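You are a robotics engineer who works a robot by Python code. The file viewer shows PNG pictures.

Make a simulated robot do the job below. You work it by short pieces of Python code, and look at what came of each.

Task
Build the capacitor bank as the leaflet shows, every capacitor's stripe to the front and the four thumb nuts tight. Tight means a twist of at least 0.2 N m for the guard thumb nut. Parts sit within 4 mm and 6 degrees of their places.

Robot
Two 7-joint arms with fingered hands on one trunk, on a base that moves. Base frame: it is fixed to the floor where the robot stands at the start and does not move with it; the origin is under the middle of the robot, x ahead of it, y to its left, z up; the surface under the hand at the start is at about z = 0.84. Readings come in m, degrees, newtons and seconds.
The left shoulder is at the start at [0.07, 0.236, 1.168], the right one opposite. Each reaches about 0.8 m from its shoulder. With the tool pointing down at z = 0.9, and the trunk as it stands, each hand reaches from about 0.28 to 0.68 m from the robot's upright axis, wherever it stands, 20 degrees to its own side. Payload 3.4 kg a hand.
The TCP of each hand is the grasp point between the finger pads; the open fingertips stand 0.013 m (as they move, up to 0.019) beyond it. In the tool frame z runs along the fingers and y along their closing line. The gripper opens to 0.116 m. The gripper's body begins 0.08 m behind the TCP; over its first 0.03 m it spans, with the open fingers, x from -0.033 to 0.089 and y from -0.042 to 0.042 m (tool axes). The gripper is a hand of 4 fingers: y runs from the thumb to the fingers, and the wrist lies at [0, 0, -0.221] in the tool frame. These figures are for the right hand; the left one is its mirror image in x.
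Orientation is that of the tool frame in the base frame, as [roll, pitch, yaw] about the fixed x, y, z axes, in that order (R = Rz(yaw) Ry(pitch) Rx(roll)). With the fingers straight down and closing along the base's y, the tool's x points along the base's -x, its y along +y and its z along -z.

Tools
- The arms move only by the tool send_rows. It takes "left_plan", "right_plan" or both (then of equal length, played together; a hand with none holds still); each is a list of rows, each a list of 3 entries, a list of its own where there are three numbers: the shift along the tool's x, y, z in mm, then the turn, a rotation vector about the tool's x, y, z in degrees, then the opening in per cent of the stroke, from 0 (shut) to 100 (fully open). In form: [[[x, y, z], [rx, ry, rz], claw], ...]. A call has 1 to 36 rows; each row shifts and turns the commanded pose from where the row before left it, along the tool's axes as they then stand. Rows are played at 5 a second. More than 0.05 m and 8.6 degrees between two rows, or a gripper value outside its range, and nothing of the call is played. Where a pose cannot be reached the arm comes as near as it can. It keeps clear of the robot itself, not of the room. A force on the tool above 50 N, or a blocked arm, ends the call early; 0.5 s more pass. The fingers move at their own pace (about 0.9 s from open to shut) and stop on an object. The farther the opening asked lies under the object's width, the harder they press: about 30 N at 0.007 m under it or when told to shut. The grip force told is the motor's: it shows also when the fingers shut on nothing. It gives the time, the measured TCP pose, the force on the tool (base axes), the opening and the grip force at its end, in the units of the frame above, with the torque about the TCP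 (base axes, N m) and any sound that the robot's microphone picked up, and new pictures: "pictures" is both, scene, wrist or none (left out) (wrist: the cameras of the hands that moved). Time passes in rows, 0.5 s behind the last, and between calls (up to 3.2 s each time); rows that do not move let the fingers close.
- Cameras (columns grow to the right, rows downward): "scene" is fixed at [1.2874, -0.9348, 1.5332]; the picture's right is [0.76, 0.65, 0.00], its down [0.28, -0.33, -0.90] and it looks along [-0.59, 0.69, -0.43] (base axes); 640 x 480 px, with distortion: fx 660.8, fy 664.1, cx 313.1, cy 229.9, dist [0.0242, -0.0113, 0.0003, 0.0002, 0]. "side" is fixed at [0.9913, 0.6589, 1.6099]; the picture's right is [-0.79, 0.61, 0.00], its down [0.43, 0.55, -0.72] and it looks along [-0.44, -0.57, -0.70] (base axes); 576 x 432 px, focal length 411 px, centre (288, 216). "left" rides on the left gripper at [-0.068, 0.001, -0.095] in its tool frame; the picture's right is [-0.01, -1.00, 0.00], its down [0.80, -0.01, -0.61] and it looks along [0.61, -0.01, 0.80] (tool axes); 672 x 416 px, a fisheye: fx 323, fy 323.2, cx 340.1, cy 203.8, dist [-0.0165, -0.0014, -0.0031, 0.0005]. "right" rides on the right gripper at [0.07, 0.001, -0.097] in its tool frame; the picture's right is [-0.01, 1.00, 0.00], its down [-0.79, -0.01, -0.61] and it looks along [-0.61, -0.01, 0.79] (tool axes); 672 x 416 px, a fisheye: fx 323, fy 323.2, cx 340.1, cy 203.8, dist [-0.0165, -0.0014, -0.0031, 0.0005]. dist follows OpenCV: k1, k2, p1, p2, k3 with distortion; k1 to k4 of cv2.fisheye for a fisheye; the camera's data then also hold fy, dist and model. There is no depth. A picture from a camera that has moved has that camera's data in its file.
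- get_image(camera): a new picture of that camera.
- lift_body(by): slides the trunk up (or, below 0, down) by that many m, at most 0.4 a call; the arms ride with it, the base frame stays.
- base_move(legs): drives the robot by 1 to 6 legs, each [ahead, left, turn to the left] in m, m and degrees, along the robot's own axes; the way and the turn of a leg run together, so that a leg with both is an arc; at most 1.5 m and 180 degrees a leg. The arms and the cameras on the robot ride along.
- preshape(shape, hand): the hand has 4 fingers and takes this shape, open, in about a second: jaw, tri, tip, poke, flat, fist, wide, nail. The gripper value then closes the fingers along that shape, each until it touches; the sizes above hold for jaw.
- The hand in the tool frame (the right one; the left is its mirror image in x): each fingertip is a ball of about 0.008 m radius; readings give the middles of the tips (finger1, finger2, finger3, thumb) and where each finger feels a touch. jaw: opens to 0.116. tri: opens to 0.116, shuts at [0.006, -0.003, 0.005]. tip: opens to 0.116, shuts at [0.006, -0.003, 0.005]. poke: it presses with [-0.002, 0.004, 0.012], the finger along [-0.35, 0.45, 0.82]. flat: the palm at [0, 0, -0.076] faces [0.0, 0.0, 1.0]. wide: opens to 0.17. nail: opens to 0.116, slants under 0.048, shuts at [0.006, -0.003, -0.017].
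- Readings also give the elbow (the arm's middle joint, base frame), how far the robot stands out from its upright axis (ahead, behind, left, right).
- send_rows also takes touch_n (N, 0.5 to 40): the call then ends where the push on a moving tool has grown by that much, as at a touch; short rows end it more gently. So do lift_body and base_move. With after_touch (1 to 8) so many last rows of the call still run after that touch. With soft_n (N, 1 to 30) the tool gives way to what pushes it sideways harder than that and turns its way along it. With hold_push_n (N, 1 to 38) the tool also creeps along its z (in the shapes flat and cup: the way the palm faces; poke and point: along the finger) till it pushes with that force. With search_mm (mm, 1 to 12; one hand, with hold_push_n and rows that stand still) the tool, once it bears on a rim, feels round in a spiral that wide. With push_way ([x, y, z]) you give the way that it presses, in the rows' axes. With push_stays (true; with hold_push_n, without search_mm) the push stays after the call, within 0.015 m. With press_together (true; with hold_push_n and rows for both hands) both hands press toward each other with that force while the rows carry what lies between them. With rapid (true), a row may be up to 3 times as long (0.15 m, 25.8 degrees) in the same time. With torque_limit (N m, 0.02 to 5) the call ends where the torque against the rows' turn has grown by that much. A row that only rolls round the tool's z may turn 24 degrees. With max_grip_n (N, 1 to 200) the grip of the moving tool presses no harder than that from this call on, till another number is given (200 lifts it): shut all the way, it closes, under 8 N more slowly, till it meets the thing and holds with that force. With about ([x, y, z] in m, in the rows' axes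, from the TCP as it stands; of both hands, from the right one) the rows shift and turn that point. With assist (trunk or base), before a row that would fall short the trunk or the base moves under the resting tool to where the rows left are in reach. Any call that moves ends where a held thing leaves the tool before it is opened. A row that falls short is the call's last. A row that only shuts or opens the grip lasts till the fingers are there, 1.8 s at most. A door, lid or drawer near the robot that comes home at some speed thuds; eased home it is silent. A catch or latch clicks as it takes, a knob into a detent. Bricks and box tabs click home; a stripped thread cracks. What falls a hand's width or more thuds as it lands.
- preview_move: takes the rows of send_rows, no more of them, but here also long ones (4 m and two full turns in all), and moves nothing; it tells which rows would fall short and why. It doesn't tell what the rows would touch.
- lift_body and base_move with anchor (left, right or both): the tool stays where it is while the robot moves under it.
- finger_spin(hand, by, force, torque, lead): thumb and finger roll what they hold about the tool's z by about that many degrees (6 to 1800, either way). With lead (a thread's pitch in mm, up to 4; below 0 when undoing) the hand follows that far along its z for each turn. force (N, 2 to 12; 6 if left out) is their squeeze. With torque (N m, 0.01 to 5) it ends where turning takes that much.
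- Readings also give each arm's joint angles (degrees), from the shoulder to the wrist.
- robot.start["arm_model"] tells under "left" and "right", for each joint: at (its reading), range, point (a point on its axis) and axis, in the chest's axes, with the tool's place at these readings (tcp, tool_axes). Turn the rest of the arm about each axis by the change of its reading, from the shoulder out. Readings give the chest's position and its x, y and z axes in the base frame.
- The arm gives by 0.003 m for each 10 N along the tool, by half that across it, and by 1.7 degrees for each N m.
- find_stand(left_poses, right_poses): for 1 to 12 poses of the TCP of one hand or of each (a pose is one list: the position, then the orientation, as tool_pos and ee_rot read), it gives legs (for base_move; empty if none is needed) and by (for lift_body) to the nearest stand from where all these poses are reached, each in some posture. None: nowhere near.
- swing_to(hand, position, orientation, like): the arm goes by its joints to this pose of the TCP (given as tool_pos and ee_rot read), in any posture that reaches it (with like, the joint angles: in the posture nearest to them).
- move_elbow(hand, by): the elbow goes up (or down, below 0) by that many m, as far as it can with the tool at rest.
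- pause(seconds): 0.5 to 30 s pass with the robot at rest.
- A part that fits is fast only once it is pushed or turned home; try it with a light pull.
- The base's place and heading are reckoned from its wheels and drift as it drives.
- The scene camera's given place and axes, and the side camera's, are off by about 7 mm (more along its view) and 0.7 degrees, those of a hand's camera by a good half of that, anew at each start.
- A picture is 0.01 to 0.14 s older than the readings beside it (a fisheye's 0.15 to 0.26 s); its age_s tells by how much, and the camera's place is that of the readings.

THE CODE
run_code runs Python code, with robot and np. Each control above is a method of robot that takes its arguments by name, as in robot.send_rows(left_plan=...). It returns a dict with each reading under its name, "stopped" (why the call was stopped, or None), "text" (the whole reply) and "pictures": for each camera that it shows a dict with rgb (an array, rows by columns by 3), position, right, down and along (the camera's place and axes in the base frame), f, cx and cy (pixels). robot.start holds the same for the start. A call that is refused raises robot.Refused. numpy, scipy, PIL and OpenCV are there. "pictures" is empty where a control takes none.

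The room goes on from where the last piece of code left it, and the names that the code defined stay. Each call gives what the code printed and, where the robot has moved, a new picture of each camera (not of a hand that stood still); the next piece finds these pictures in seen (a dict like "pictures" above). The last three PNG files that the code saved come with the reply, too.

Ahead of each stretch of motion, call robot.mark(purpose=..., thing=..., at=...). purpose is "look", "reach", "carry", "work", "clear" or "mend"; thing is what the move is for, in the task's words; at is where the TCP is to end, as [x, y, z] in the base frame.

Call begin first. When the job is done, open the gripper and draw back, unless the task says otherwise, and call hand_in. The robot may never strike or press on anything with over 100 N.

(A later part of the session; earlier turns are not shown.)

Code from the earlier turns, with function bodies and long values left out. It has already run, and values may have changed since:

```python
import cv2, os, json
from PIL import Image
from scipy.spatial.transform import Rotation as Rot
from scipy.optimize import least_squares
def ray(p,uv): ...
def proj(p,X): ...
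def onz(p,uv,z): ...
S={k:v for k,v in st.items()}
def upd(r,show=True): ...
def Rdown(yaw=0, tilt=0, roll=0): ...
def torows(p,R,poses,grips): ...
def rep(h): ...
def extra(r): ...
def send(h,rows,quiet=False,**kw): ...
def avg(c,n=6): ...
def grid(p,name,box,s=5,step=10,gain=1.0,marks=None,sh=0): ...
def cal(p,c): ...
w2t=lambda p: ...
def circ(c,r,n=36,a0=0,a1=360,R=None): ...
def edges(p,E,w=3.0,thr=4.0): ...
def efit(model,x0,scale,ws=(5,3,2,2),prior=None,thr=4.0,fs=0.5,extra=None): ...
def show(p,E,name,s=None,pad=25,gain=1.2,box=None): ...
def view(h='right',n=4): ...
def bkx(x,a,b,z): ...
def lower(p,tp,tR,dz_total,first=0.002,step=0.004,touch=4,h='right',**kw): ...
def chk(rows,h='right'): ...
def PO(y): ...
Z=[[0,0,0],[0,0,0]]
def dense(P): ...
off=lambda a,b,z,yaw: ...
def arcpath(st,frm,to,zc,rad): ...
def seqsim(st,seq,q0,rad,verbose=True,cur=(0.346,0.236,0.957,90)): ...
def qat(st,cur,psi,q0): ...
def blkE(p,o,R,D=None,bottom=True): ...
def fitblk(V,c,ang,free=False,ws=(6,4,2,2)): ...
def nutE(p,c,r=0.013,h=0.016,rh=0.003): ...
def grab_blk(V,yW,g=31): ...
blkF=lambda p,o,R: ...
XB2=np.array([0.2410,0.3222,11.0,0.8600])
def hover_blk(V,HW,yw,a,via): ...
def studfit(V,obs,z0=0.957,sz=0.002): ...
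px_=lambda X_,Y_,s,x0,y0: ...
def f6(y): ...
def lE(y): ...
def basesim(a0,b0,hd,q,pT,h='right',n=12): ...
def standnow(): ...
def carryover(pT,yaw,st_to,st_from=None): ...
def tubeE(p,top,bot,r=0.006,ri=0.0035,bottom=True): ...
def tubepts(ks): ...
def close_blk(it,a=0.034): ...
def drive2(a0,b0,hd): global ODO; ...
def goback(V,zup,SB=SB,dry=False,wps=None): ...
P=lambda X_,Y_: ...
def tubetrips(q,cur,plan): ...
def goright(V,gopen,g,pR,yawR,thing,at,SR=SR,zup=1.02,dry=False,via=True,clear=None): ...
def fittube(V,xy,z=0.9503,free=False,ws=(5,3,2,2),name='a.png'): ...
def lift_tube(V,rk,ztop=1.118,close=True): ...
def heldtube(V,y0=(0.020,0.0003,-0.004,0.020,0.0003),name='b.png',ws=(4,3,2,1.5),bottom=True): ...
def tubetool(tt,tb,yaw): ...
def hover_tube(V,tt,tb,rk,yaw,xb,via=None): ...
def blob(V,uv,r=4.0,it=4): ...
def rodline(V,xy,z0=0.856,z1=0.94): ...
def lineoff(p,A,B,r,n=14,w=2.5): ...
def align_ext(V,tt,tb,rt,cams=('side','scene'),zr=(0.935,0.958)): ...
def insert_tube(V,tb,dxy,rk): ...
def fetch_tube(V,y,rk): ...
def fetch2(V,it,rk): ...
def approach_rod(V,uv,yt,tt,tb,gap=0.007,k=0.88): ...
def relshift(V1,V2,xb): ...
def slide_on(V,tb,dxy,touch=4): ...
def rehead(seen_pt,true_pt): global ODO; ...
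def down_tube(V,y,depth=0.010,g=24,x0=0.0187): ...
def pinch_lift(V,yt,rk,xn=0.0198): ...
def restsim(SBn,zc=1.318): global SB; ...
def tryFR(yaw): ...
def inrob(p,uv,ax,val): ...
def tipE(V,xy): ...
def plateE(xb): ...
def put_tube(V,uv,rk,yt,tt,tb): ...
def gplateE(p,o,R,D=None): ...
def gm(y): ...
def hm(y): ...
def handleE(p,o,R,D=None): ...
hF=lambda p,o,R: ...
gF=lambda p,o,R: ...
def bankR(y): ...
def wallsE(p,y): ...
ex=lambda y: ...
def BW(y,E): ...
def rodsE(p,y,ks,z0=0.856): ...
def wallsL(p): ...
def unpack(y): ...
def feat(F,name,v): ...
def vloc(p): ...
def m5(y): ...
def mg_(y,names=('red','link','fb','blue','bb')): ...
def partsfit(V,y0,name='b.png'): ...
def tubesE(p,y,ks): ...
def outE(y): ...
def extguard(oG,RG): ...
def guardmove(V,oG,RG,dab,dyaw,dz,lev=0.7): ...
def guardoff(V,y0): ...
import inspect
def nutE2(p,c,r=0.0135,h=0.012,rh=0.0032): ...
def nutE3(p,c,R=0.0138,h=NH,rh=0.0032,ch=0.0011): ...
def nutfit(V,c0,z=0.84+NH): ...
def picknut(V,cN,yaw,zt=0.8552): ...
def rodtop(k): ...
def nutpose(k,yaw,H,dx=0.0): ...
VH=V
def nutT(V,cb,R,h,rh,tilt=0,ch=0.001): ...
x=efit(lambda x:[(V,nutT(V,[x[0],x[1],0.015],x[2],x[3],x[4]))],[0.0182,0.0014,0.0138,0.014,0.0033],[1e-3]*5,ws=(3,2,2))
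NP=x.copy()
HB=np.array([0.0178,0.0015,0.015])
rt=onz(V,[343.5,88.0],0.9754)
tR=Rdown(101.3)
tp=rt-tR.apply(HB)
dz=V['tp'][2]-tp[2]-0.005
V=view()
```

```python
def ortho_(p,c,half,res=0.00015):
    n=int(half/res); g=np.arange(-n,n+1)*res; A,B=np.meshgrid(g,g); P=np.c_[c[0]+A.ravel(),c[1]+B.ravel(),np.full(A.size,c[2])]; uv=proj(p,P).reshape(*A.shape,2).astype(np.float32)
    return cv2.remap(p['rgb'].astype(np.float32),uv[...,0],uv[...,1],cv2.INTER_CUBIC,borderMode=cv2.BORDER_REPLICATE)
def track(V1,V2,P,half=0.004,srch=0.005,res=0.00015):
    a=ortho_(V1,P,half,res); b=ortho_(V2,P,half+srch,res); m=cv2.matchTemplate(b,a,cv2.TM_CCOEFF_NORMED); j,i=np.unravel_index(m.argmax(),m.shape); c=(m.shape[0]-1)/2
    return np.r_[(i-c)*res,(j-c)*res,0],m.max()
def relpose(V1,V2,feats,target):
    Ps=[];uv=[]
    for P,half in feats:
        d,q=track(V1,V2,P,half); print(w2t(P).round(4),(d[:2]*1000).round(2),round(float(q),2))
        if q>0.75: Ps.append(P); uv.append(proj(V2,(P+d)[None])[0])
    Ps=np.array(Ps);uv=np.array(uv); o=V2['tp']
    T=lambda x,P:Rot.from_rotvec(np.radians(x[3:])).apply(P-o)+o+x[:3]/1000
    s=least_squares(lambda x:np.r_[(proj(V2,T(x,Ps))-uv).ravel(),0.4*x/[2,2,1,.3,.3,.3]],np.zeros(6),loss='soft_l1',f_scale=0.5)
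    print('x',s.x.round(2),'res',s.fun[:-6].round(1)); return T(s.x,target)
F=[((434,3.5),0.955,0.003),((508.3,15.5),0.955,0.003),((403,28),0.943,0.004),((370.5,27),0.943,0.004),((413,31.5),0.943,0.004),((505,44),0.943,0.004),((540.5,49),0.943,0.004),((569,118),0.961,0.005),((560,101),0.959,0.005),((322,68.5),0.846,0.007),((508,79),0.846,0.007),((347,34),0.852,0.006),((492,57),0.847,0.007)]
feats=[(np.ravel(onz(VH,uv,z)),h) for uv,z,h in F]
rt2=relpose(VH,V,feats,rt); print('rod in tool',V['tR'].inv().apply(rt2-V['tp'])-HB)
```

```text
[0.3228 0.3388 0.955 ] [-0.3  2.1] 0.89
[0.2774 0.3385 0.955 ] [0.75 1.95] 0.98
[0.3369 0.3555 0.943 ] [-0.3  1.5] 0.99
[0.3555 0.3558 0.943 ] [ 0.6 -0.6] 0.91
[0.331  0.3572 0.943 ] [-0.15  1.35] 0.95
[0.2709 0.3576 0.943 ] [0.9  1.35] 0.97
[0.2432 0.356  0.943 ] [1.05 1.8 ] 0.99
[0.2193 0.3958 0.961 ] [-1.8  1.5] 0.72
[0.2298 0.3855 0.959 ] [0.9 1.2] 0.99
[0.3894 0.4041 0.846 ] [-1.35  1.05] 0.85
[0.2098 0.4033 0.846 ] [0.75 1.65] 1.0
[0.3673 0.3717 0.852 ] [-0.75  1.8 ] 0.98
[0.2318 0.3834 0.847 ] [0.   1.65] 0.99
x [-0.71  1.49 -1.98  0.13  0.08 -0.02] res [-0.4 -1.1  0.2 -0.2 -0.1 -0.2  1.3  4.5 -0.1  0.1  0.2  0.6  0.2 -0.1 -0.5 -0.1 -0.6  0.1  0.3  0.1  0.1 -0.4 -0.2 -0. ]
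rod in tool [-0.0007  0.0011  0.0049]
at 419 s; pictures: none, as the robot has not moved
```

```python
e=V['tR'].inv().apply(rt2-V['tp'])-HB; Vlow=V; z_low=S['right_tool_pos'][2]
rows=[[[e[0]*800,e[1]*800,1.5],[0,0,0],0]]+[[[0,0,1.5],[0,0,0],0]]*7
r=send('right',rows,touch_n=2.5); print('sank',(z_low-S['right_tool_pos'][2])*1000,S['right_fingertips'],r.get('right_touch'))
V=view()
x=efit(lambda x:[(V,nutT(V,[x[0],x[1],x[2]],*NP[2:],tilt=x[3]))],[NP[0],NP[1],0.015,0],[1e-3]*3+[1],ws=(3,2,2),prior=[.003,.003,.001,5]); print(x)
rt3=relpose(VH,V,feats,rt); print('rod in tool',V['tR'].inv().apply(rt3-V['tp'])-HB)
show(V,nutT(V,x[:3],*NP[2:],tilt=x[3]),'a.png',pad=40)
ps=cal(avg('side',10),'side'); pc=cal(avg('scene',10),'scene')
u=proj(ps,rt[None])[0].astype(int); grid(ps,'b.png',(u[0]-35,u[1]-35,u[0]+35,u[1]+30),12); u=proj(pc,rt[None])[0].astype(int); grid(pc,'c.png',(u[0]-35,u[1]-35,u[0]+35,u[1]+30),12)
```

```text
t 421.0 stopped None
right pos [0.2754, 0.4808, 0.9822] rot [179.9, 0.1, -76.5] F [-1.0, 1.8, 0.5] T [0.03, 0.0, 0.0] w 0.015 gf 8.2 q [76.5, 5.3, -92.0, 68.5, 78.5, -81.9, -64.2] elb [0.4478, 0.2264, 1.2504]
  > right joints allow a turn about the tool's z of: [240.0, -100.0]
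sank 11.800000000000033 [[0.0189, 0.021, 0.0041], [-0.0188, 0.0053, 0.0038], [-0.0193, -0.0051, 0.0039], [0.0184, -0.0171, 0.004]] [[0.0189, 0.0147, 0.004], None, None, [0.0183, -0.0108, 0.0037]]
fit n=51/48 med|r|=0.21 inl=0.82 sd [0.0002 0.0001 0.0004 0.7164]
[ 0.0163  0.0025  0.0144 -8.882 ]
[0.3228 0.3388 0.955 ] [-1.8   1.65] 0.89
[0.2774 0.3385 0.955 ] [-1.2   1.35] 0.97
[0.3369 0.3555 0.943 ] [-1.65  0.75] 0.99
[0.3555 0.3558 0.943 ] [-0.75 -1.65] 0.87
[0.331  0.3572 0.943 ] [-1.5   0.75] 0.95
[0.2709 0.3576 0.943 ] [-0.9  0.9] 0.96
[0.2432 0.356  0.943 ] [-1.05  1.2 ] 0.99
[0.2193 0.3958 0.961 ] [-0.6   1.05] 0.59
[0.2298 0.3855 0.959 ] [-1.8   1.05] 0.98
[0.3894 0.4041 0.846 ] [-2.1  0.6] 0.89
[0.2098 0.4033 0.846 ] [-0.9  1.2] 0.99
[0.3673 0.3717 0.852 ] [-1.8  0.6] 0.95
[0.2318 0.3834 0.847 ] [-1.95  1.95] 0.95
x [-1.5   0.69 -0.91  0.08  0.13 -0.24] res [-0.2 -1.9  0.2 -0.3 -0.3 -0.1  0.8  5.4 -0.   0.1  0.4  0.6  0.1  0.2 -0.9 -0.3 -0.4 -0.2  0.4  0.4  0.   0.2 -0.1 -0.8]
rod in tool [ 0.      0.0003 -0.0057]
a.png box (280, 50, 430, 210) s 5.625
at 421 s; pictures: scene, right, side, a.png, b.png, c.png
```

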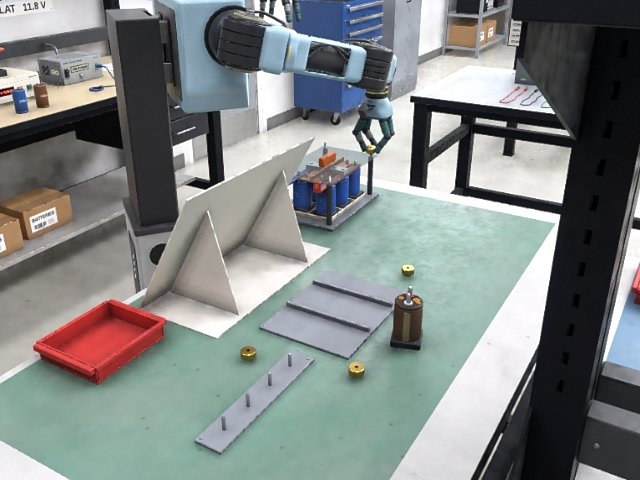

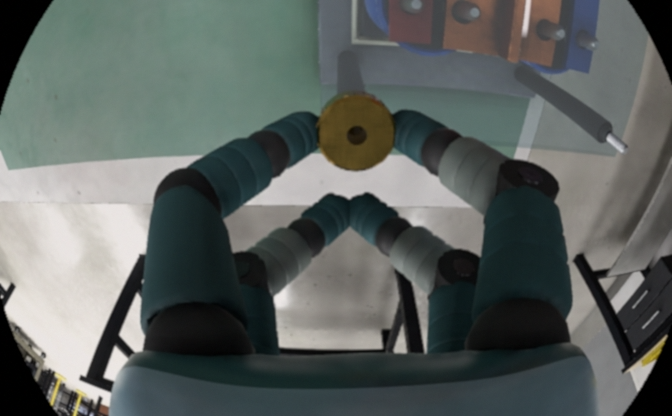

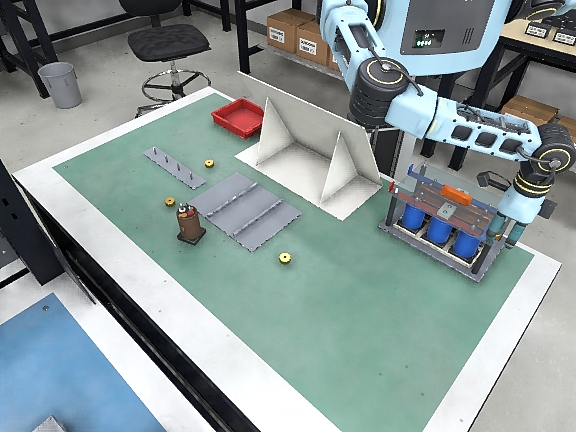

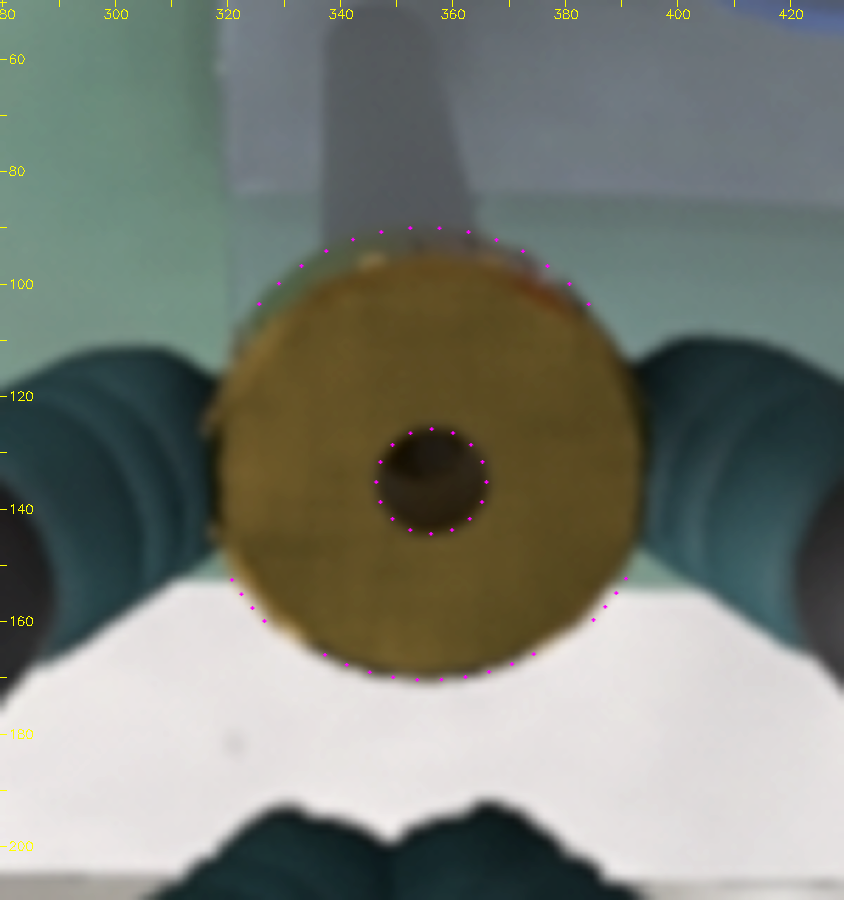

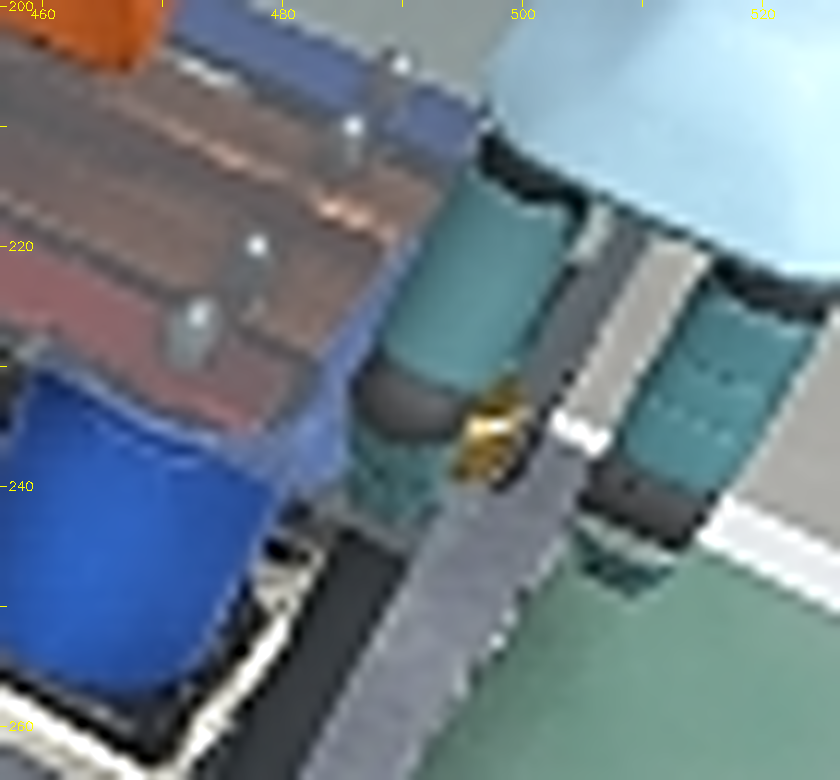

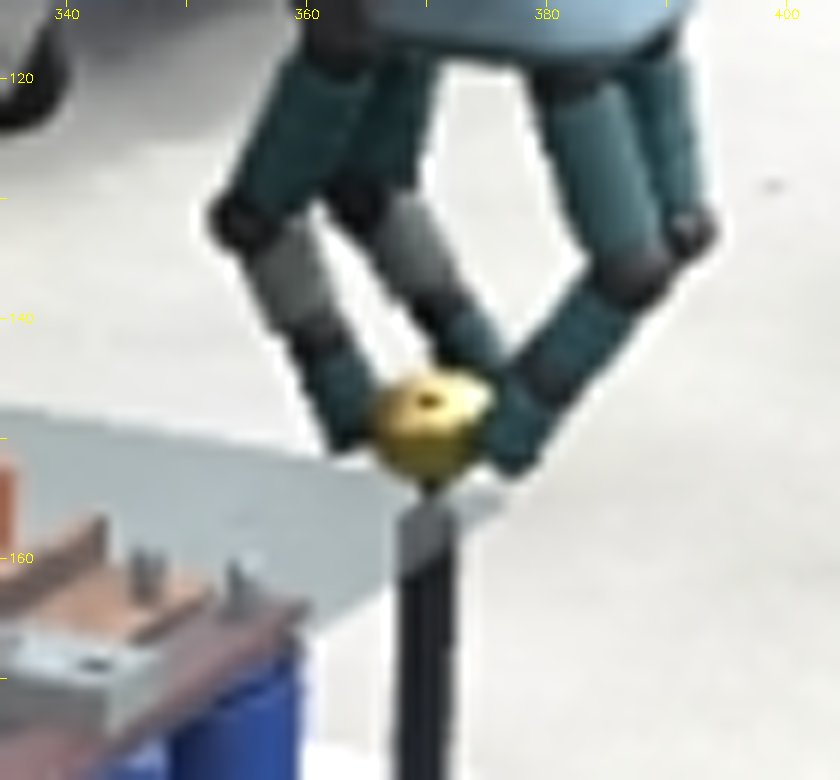

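```python
z1=S['right_tool_pos'][2]
r=send('right',[[[-1.4,0.8,0],[0,0,0],0]]+[[[0,0,1.0],[0,0,0],0]]*5,touch_n=3); print('sank',(z1-S['right_tool_pos'][2])*1000,S['right_fingertips'],r.get('right_touch'))
V=view()
x=efit(lambda x:[(V,nutT(V,[x[0],x[1],x[2]],*NP[2:],tilt=x[3]))],[NP[0],0.002,0.015,-4],[1e-3]*3+[1],ws=(4,3,2,2),prior=[.003,.003,.001,8]); print(x)
show(V,nutT(V,x[:3],*NP[2:],tilt=x[3]),'a.png',pad=40,gain=1.8)
pc=cal(avg('scene',10),'scene'); u=proj(pc,rt[None])[0].astype(int); grid(pc,'c.png',(u[0]-35,u[1]-35,u[0]+35,u[1]+30),12)
```

```text
t 422.9 stopped stopped in row 6 (right hand): the force on the tool changed by as much as was asked; the commanded pose now lies on the row's line, as far along as the tool got
right pos [0.2754, 0.483, 0.9793] rot [179.7, 0.0, -76.3] F [1.1, -2.1, 0.7] T [0.0, 0.02, 0.06] w 0.0151 gf 8.0 q [76.2, 4.5, -92.0, 67.2, 78.3, -81.8, -64.8] elb [0.4435, 0.2254, 1.2526]
  > right joints allow a turn about the tool's z of: [240.0, -100.0]
  > stopped in row 6 (right hand): the force on the tool changed by as much as was asked; the commanded pose now lies on the row's line, as far along as the tool got
sank 2.9000000000000137 [[0.0198, 0.0198, 0.004], [-0.0188, 0.0053, 0.0038], [-0.0193, -0.0051, 0.0039], [0.0184, -0.0171, 0.004]] [[0.0192, 0.0156, 0.003], None, None, [0.0173, -0.0116, 0.0039]]
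fit n=52/48 med|r|=0.14 inl=0.85 sd [0.0002 0.0001 0.0003 0.6712]
[ 0.0177  0.0017  0.0142 -0.3935]
a.png box (278, 48, 428, 209) s 5.590062111801243
at 423 s; pictures: scene, side, a.png, c.png
```

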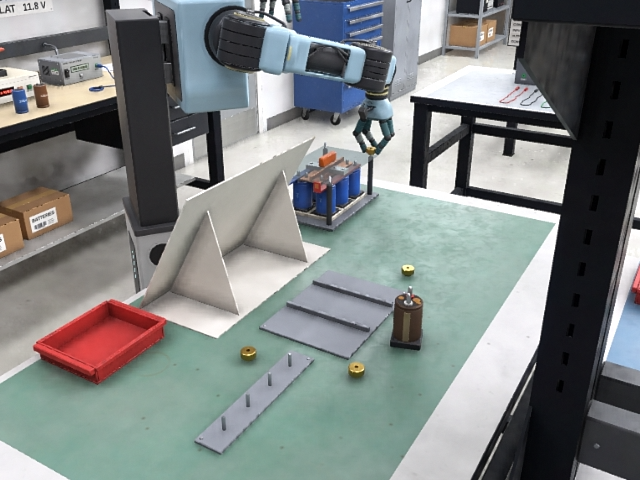

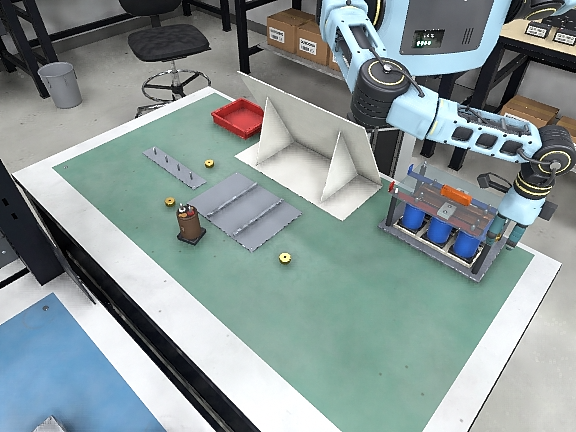

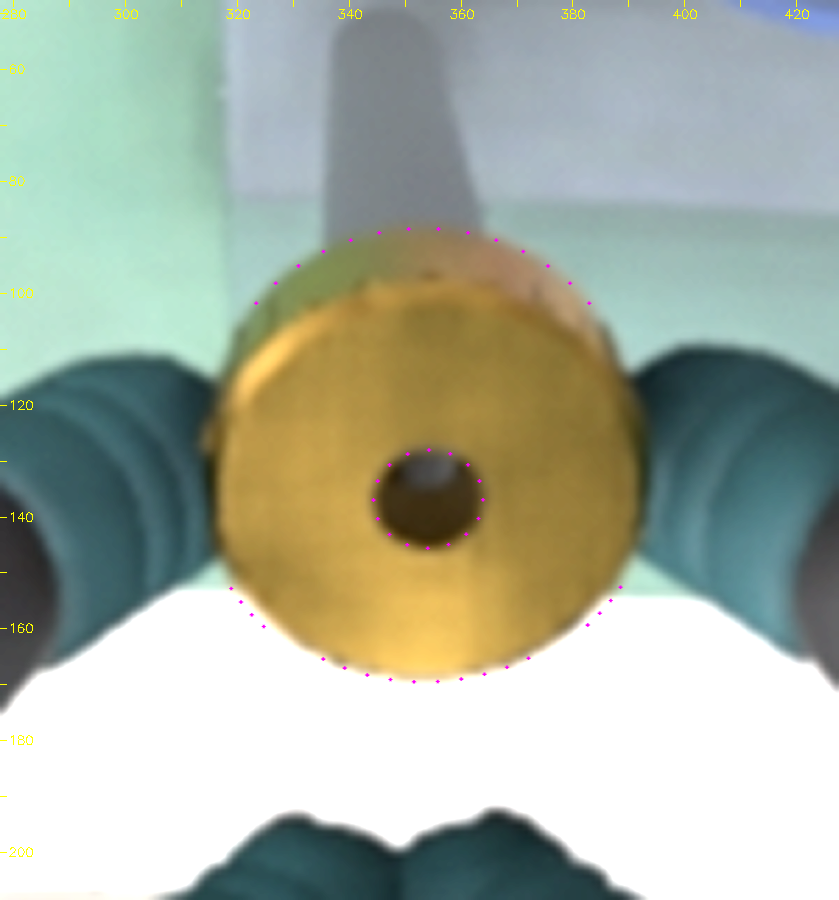

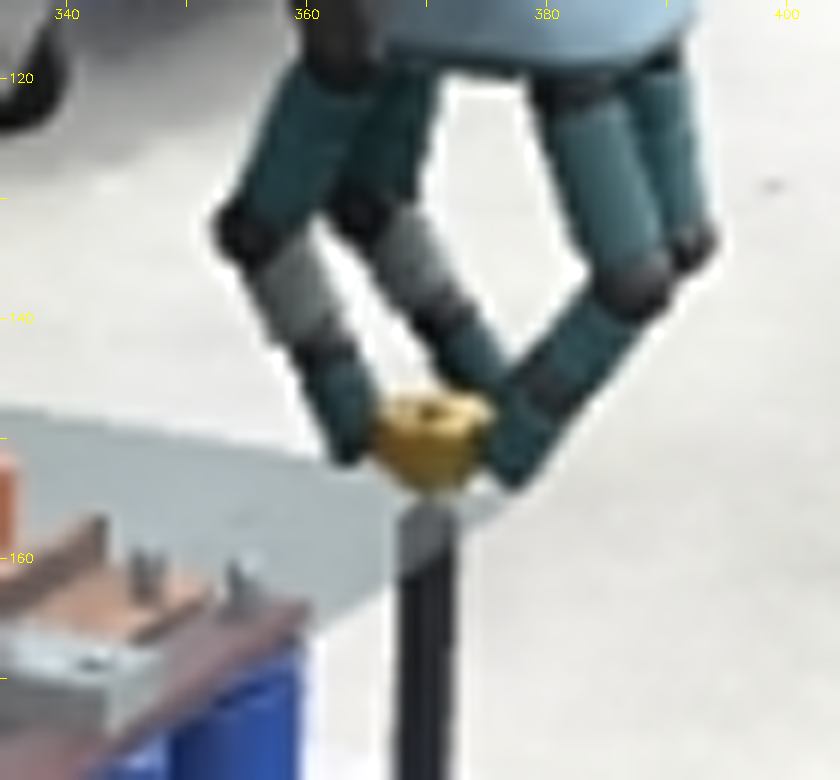

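```python
robot.mark(purpose='work',thing='thumb nut',at=[0.2754,0.483,0.975])
r=robot.finger_spin(hand='right',by=20,force=6,torque=0.25,lead=1.0); upd(r); rep('right'); extra(r); print(S['right_fingertips'],r.get('right_touch'))
V=view(); Image.fromarray(cv2.resize(V['rgb'],None,fx=1.8,fy=1.8,interpolation=cv2.INTER_CUBIC)).save('b.png')
```

```text
t 428.4 stopped None
right pos [0.2752, 0.4829, 0.9791] rot [-179.9, -0.1, -96.5] F [2.2, 0.7, 0.4] T [-0.01, -0.01, 0.05] w 0.023 gf 0.1 q [72.5, 4.4, -86.3, 67.4, 72.9, -85.3, -45.4] elb [0.4425, 0.224, 1.2357]
  > fingers rolled: 20.0
  > strokes: 1
[[0.0191, 0.0191, 0.004], [-0.0191, 0.0092, 0.0038], [-0.0196, -0.0089, 0.0048], [0.0186, -0.0255, 0.0055]] [None, None, None, [0.0188, -0.0187, 0.0058]]
at 428 s; pictures: scene, right, side, b.png
```

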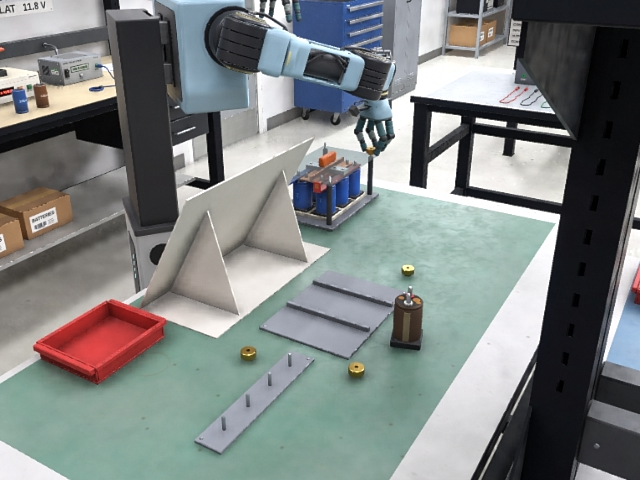

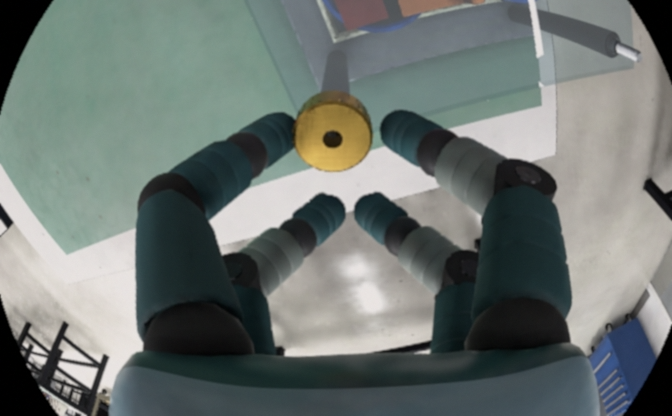

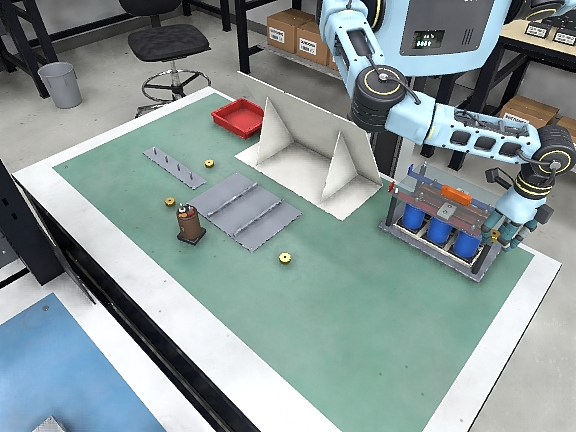

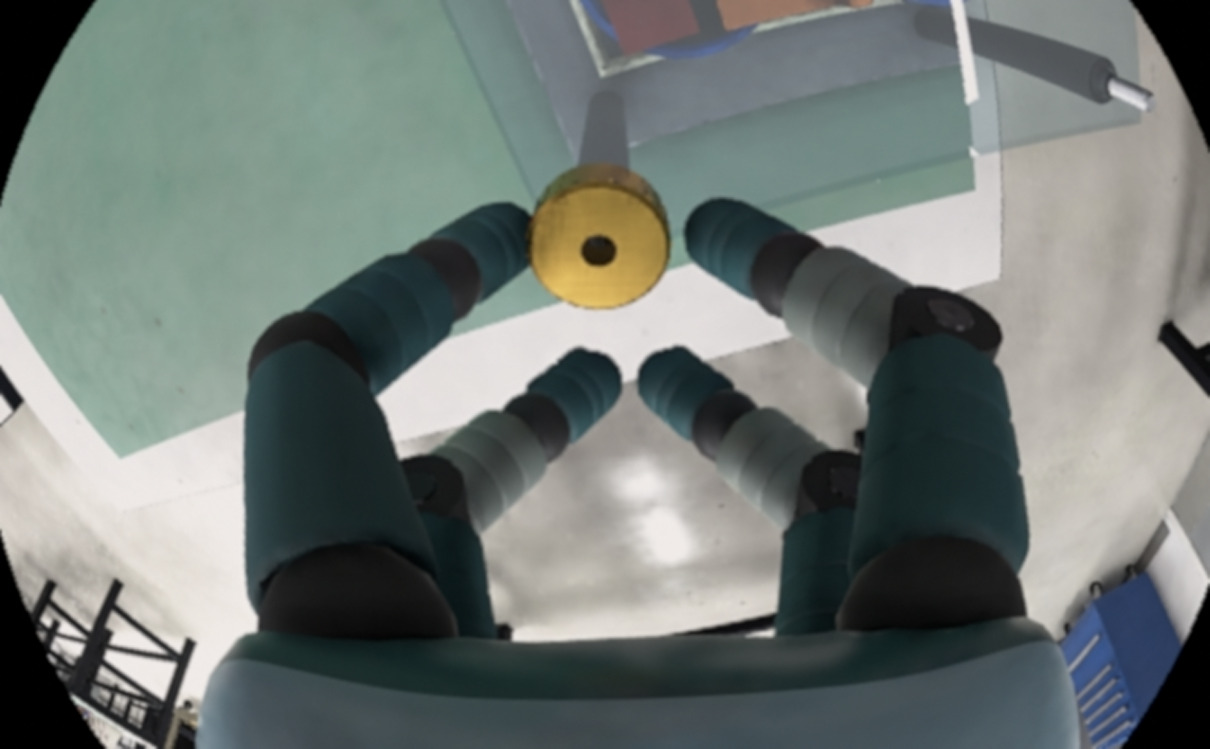

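```python
def nutnow(V,x0,name='a.png',quiet=False):
    x=efit(lambda x:[(V,nutT(V,[x[0],x[1],x[2]],*NP[2:],tilt=0))],x0,[1e-3]*3,ws=(4,3,2,2),prior=[.003,.003,.002]); print('nut bottom centre in tool',x,'z',(V['tp']+V['tR'].apply(x))[2])
    if not quiet: show(V,nutT(V,x,*NP[2:]),name,pad=40,gain=1.3)
    return x
def fromhole(V,uv,zt=0.002):
    d=V['tR'].inv().apply(ray(V,[uv])[0]); c=V['tR'].inv().apply(V['position']-V['tp']); p=c+d*(zt-c[2])/d[2]; return p+[0,0,NP[3]]
x=nutnow(V,fromhole(V,(332.5,139.3)))
print(fromhole(V,(332.5,139.3)))
print('bank shift',relshift(Vlow,V,XB2))
```

```text
fit n=51/48 med|r|=0.22 inl=0.88 sd [0.0002 0.0001 0.0004]
nut bottom centre in tool [ 0.0171 -0.0059  0.0139] z 0.9676567552331652
a.png box (257, 50, 407, 211) s 5.590062111801243
[ 0.0168 -0.0057  0.0143]
fit n=35/44 med|r|=0.13 inl=0.83 sd [0.0001 0.0001 0.0007]
bank shift [-0.0002 -0.0005  0.0025]
at 428 s; pictures: a.png
```

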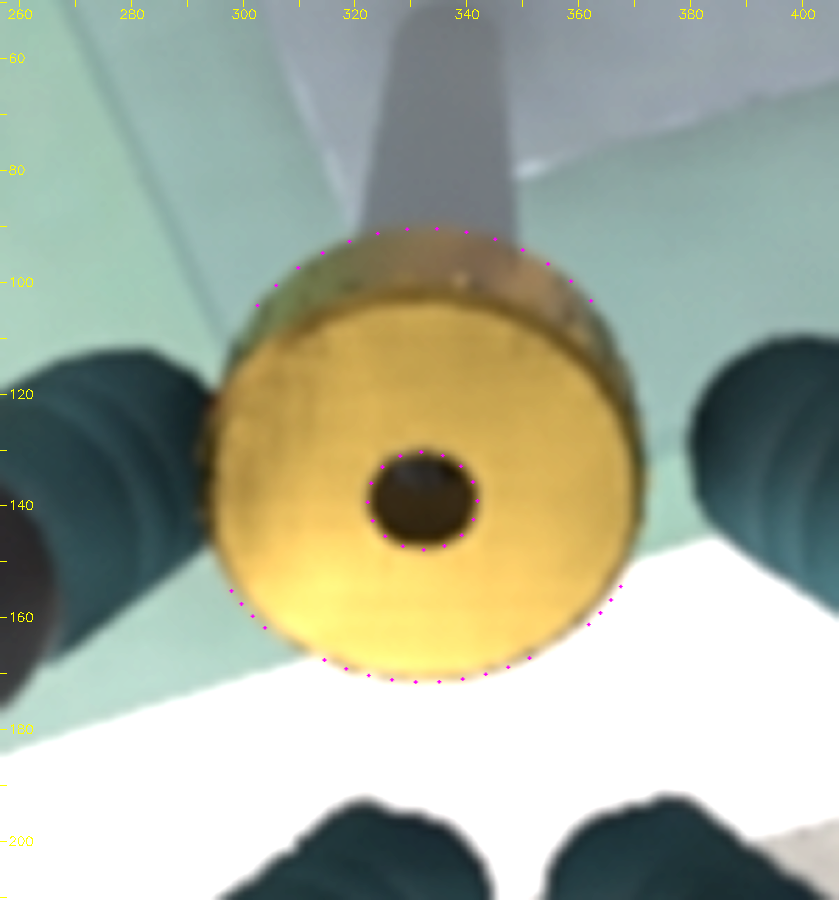

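```python
d=np.array([x[0]+0.0002,x[1],0])*1000*0.96
rows=[[[0,d[1]*0.5,0],[0,0,0],28],[[d[0]*0.25,d[1]*0.5,0],[0,0,0],28],[[d[0]*0.4,0,0],[0,0,0],26],[[d[0]*0.25,0,0],[0,0,0],20],[[d[0]*0.1,0,0],[0,0,0],14]]
r=send('right',rows); print(S['right_fingertips'],r.get('right_touch'))
V=view(); x=nutnow(V,[0.0005,0,0.014])
```

```text
t 429.9 stopped None
right pos [0.2786, 0.4647, 0.9796] rot [-180.0, -0.1, -96.6] F [-0.4, -0.1, -0.4] T [0.0, 0.0, 0.01] w 0.0186 gf 2.1 q [71.9, 8.2, -86.4, 73.9, 72.4, -85.9, -42.6] elb [0.4545, 0.2157, 1.231]
  > right joints allow a turn about the tool's z of: [240.0, -130.0]
[[0.0195, 0.0148, 0.0038], [-0.0186, 0.014, 0.0042], [-0.0187, -0.0154, 0.004], [0.0195, -0.017, 0.0039]] None
fit n=51/48 med|r|=0.29 inl=0.90 sd [0.0002 0.0001 0.0004]
nut bottom centre in tool [ 0.0008 -0.0004  0.0144] z 0.9668882717825122
a.png box (275, 90, 419, 245) s 5.806451612903226
at 430 s; pictures: scene, right, side, a.png
```

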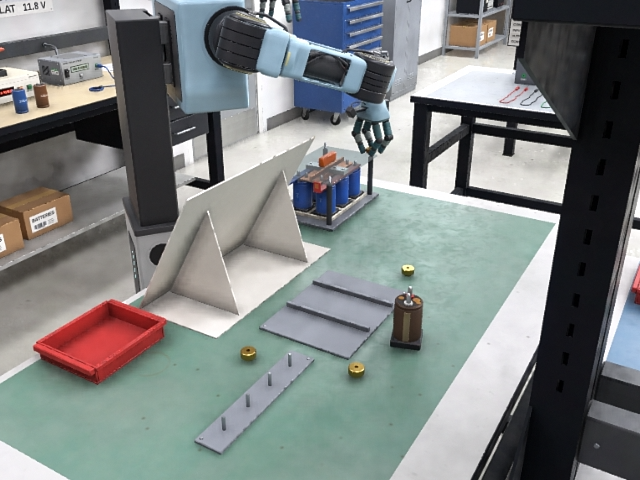

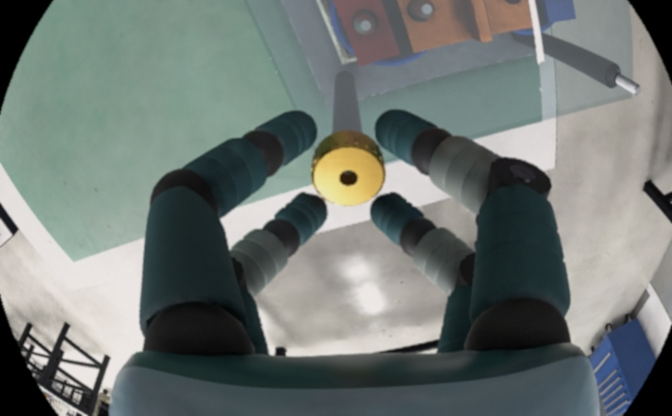

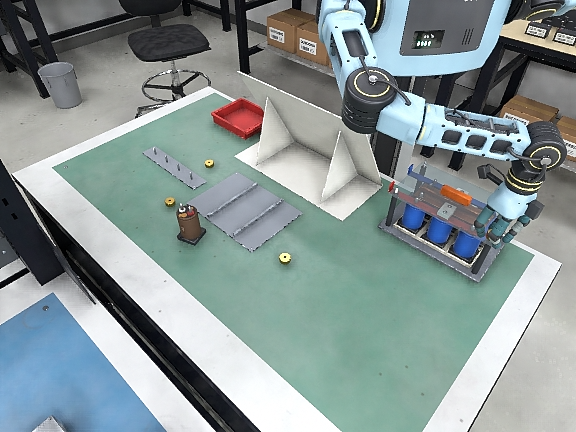

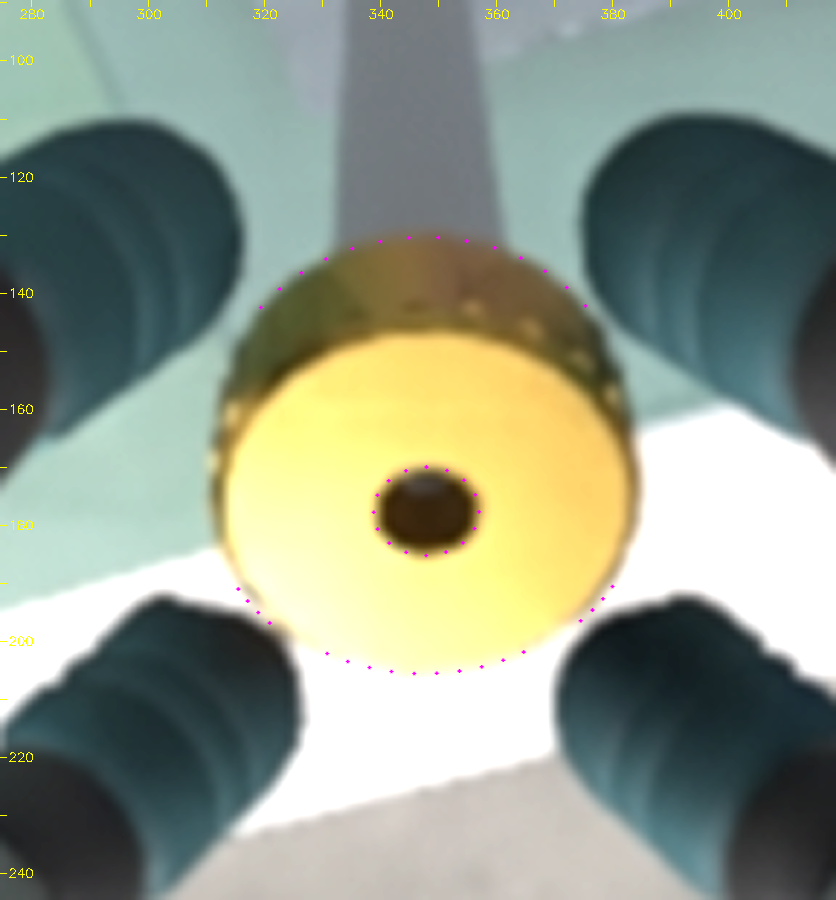

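```python
r=send('right',[[[0.5,-0.2,0.8],[0,0,0],0],Z+[0],Z+[0]],max_grip_n=20); print(S['right_fingertips'],r.get('right_touch'))
V=view(); x=nutnow(V,[0.0005,0,0.0135]); VS0=V
```

```text
t 431.2 stopped None
right pos [0.2781, 0.4638, 0.9778] rot [-180.0, -0.2, -96.5] F [-1.8, -5.4, 0.3] T [0.05, 0.01, -0.03] w 0.006 gf 20.5 q [71.7, 8.3, -86.5, 74.0, 72.3, -85.7, -42.6] elb [0.4559, 0.2126, 1.2282]
  > right joints allow a turn about the tool's z of: [240.0, -130.0]
[[0.0194, 0.0064, 0.0007], [-0.0193, 0.0054, 0.0029], [-0.0187, -0.0045, 0.0035], [0.0193, -0.005, 0.0008]] [[0.0159, 0.0012, 0.0001], None, None, None]
fit n=49/48 med|r|=0.35 inl=0.82 sd [0.0003 0.0001 0.0005]
nut bottom centre in tool [0.0005 0.0003 0.0126] z 0.9656581339354344
a.png box (277, 93, 422, 248) s 5.806451612903226
at 431 s; pictures: scene, right, side, a.png
```

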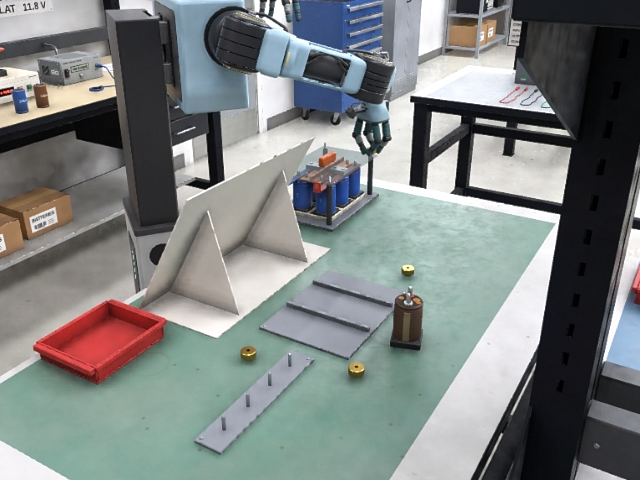

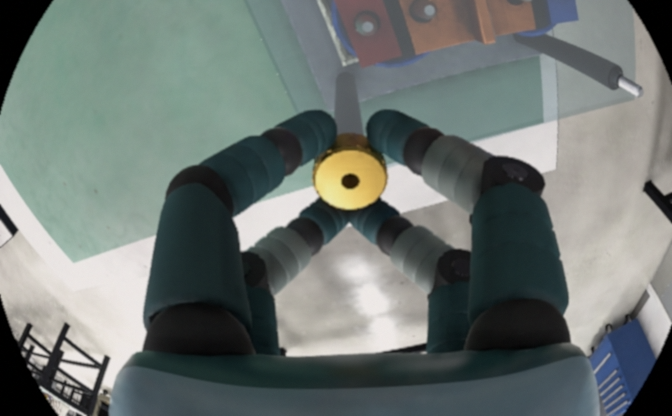

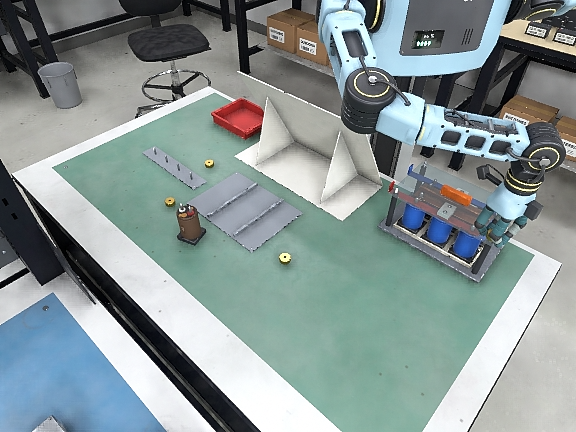

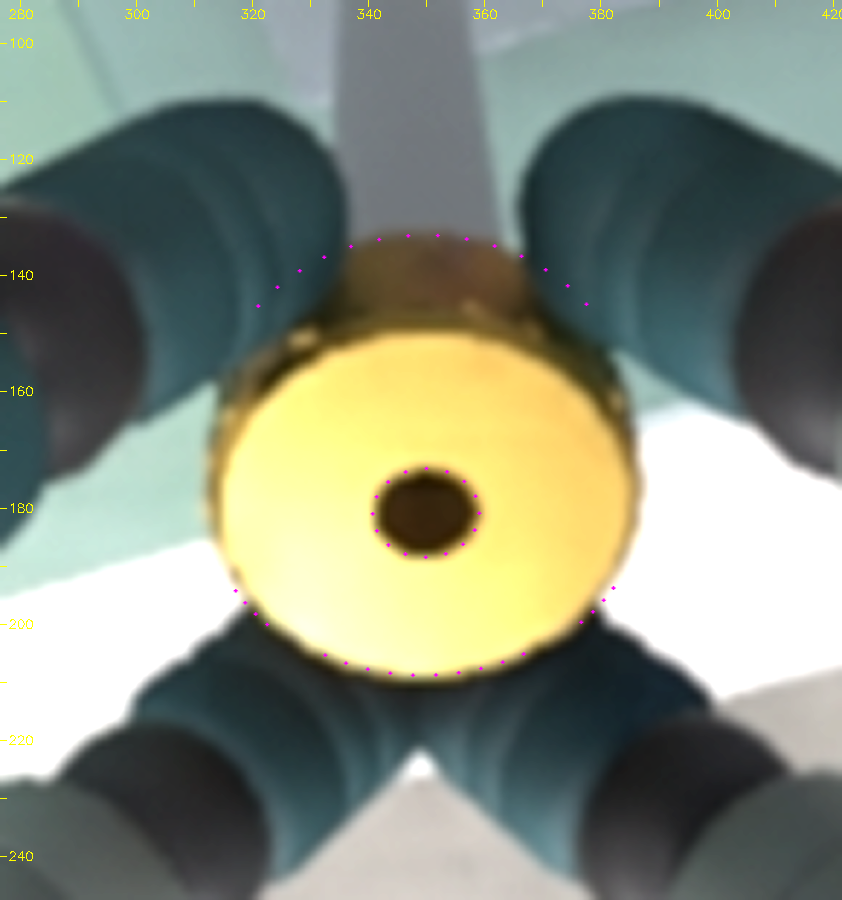

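```python
r=robot.pause(seconds=0.5); upd(r); rep('right'); extra(r); print(S['right_fingertips'],r.get('right_touch'),r.get('right_mean force'))
V=view(); T=np.array(S['right_fingertips'])
E=np.vstack([circ([0,0,0],0.008,24,R=Rot.align_vectors([V['position']-V['tp']-V['tR'].apply(t)],[[0,0,1]])[0])+np.r_[V['tp']+V['tR'].apply(t),0,0,0] for t in T])
show(V,E,'a.png',pad=50)
```

```text
t 431.7 stopped None
right pos [0.2775, 0.4629, 0.9783] rot [-180.0, -0.1, -96.5] F [-1.8, -5.9, 1.6] T [0.0, 0.04, -0.03] w 0.0007 gf 0.1 q [71.7, 8.2, -86.5, 73.9, 72.3, -85.7, -42.6] elb [0.4559, 0.2126, 1.2282]
[[0.0188, 0.0048, 0.0026], [-0.0188, 0.0064, 0.0035], [-0.0192, -0.0064, 0.005], [0.0188, -0.0031, 0.0016]] [[0.0129, 0.0028, 0.0021], None, None, [0.0129, -0.0032, -0.0003]] [-2.03, -5.21, 0.15]
a.png box (264, 60, 435, 284) s 4.017857142857143
at 432 s; pictures: scene, right, side, a.png
```

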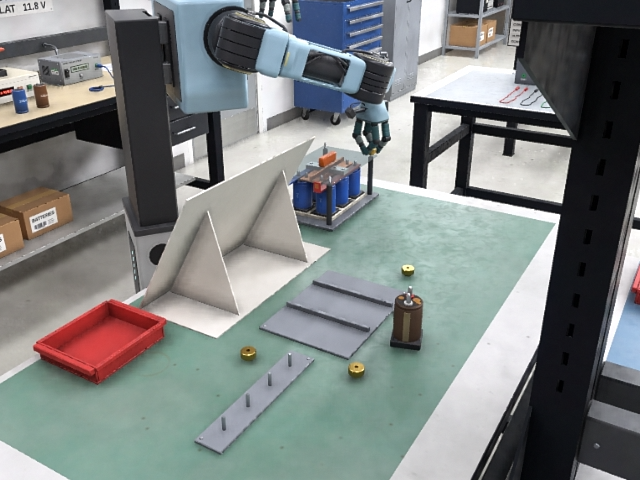

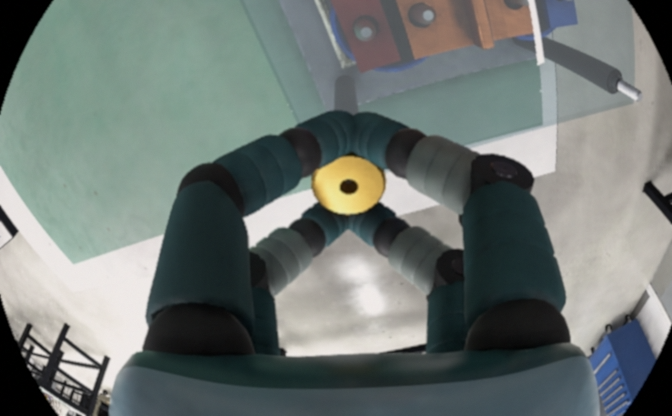

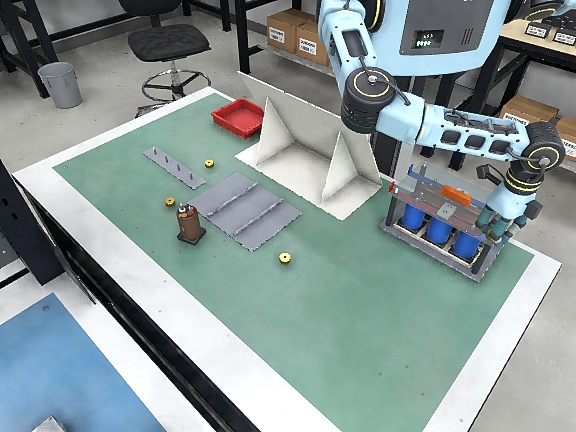

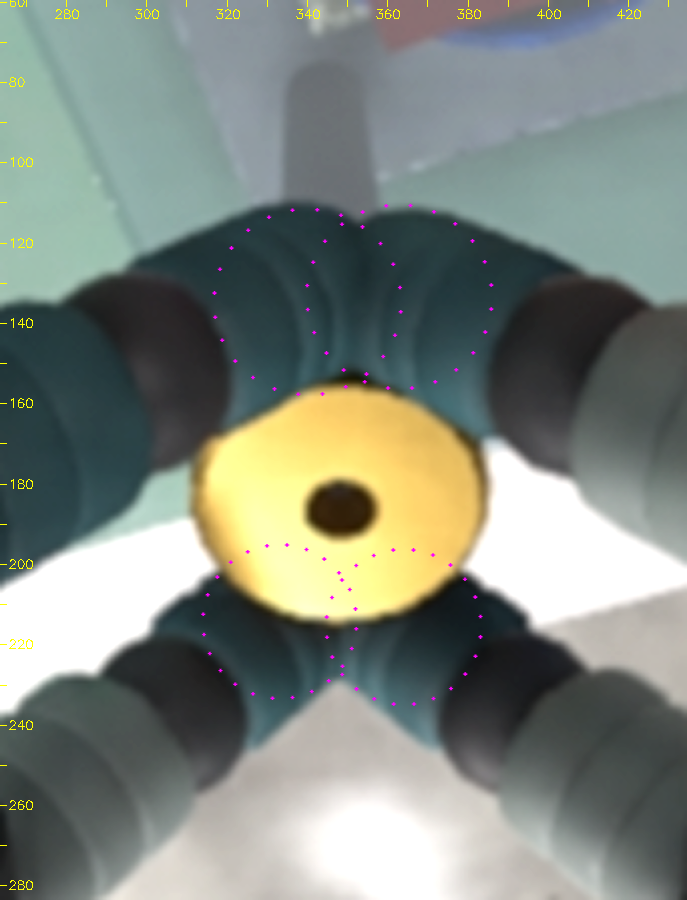

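```python
XP=0.0184
def orbit(n0,n1,ang,steps,dz=0.0,g=30,ease=True):
    """rows: the nut's axis (fixed in the room) goes from tool point n0 to n1 while the tool turns ang about its z and sinks dz"""
    n0=np.r_[n0[:2],0]; n1=np.r_[n1[:2],0]; w=np.ones(steps)
    if ease and steps>3: w[0]=w[-1]=0.55
    f=np.cumsum(w)/w.sum(); poses=[]
    for u in f:
        R=Rot.from_euler('z',ang*u,degrees=True); poses.append((n0-R.apply(n0+(n1-n0)*u)+[0,0,dz*u],R))
    return torows(np.zeros(3),Rot.identity(),poses,[g]*steps if np.isscalar(g) else g)
# commanded pose is 0.5 mm in x, -0.2 in y from the one where the nut was seen at (0.8,-0.4)
rows=[Z+[31]]+orbit([0.0003,-0.0002],[XP,0],-90,11,dz=-0.0005,g=31,ease=False)
chk(rows)
robot.mark(purpose='mend',thing='thumb nut',at=[0.2601,0.4665,0.9785])
r=send('right',rows,max_grip_n=12); print(S['right_fingertips'],r.get('right_touch'))
V=view(); x=nutnow(V,[XP,0,0.014])
```

```text
t 435.7 stopped None
right pos [0.2599, 0.4669, 0.9792] rot [-179.8, 0.1, -6.5] F [0.5, -0.1, 0.0] T [0.0, 0.0, -0.02] w 0.0366 gf 0.0 q [74.9, 5.6, -90.9, 72.5, 76.2, -83.0, -130.4] elb [0.4464, 0.2284, 1.2443]
  > right joints allow a turn about the tool's z of: [320.0, -40.0]
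[[0.0195, 0.0262, 0.0054], [-0.0184, 0.0261, 0.004], [-0.0194, -0.0261, 0.0042], [0.018, -0.0256, 0.005]] None
fit n=16/48 med|r|=0.36 inl=0.69 sd [0.0004 0.0002 0.0008]
nut bottom centre in tool [ 0.0205 -0.0004  0.0099] z 0.9703432739210389
a.png box (271, 44, 424, 209) s 5.454545454545454
at 436 s; pictures: scene, right, side, a.png
```

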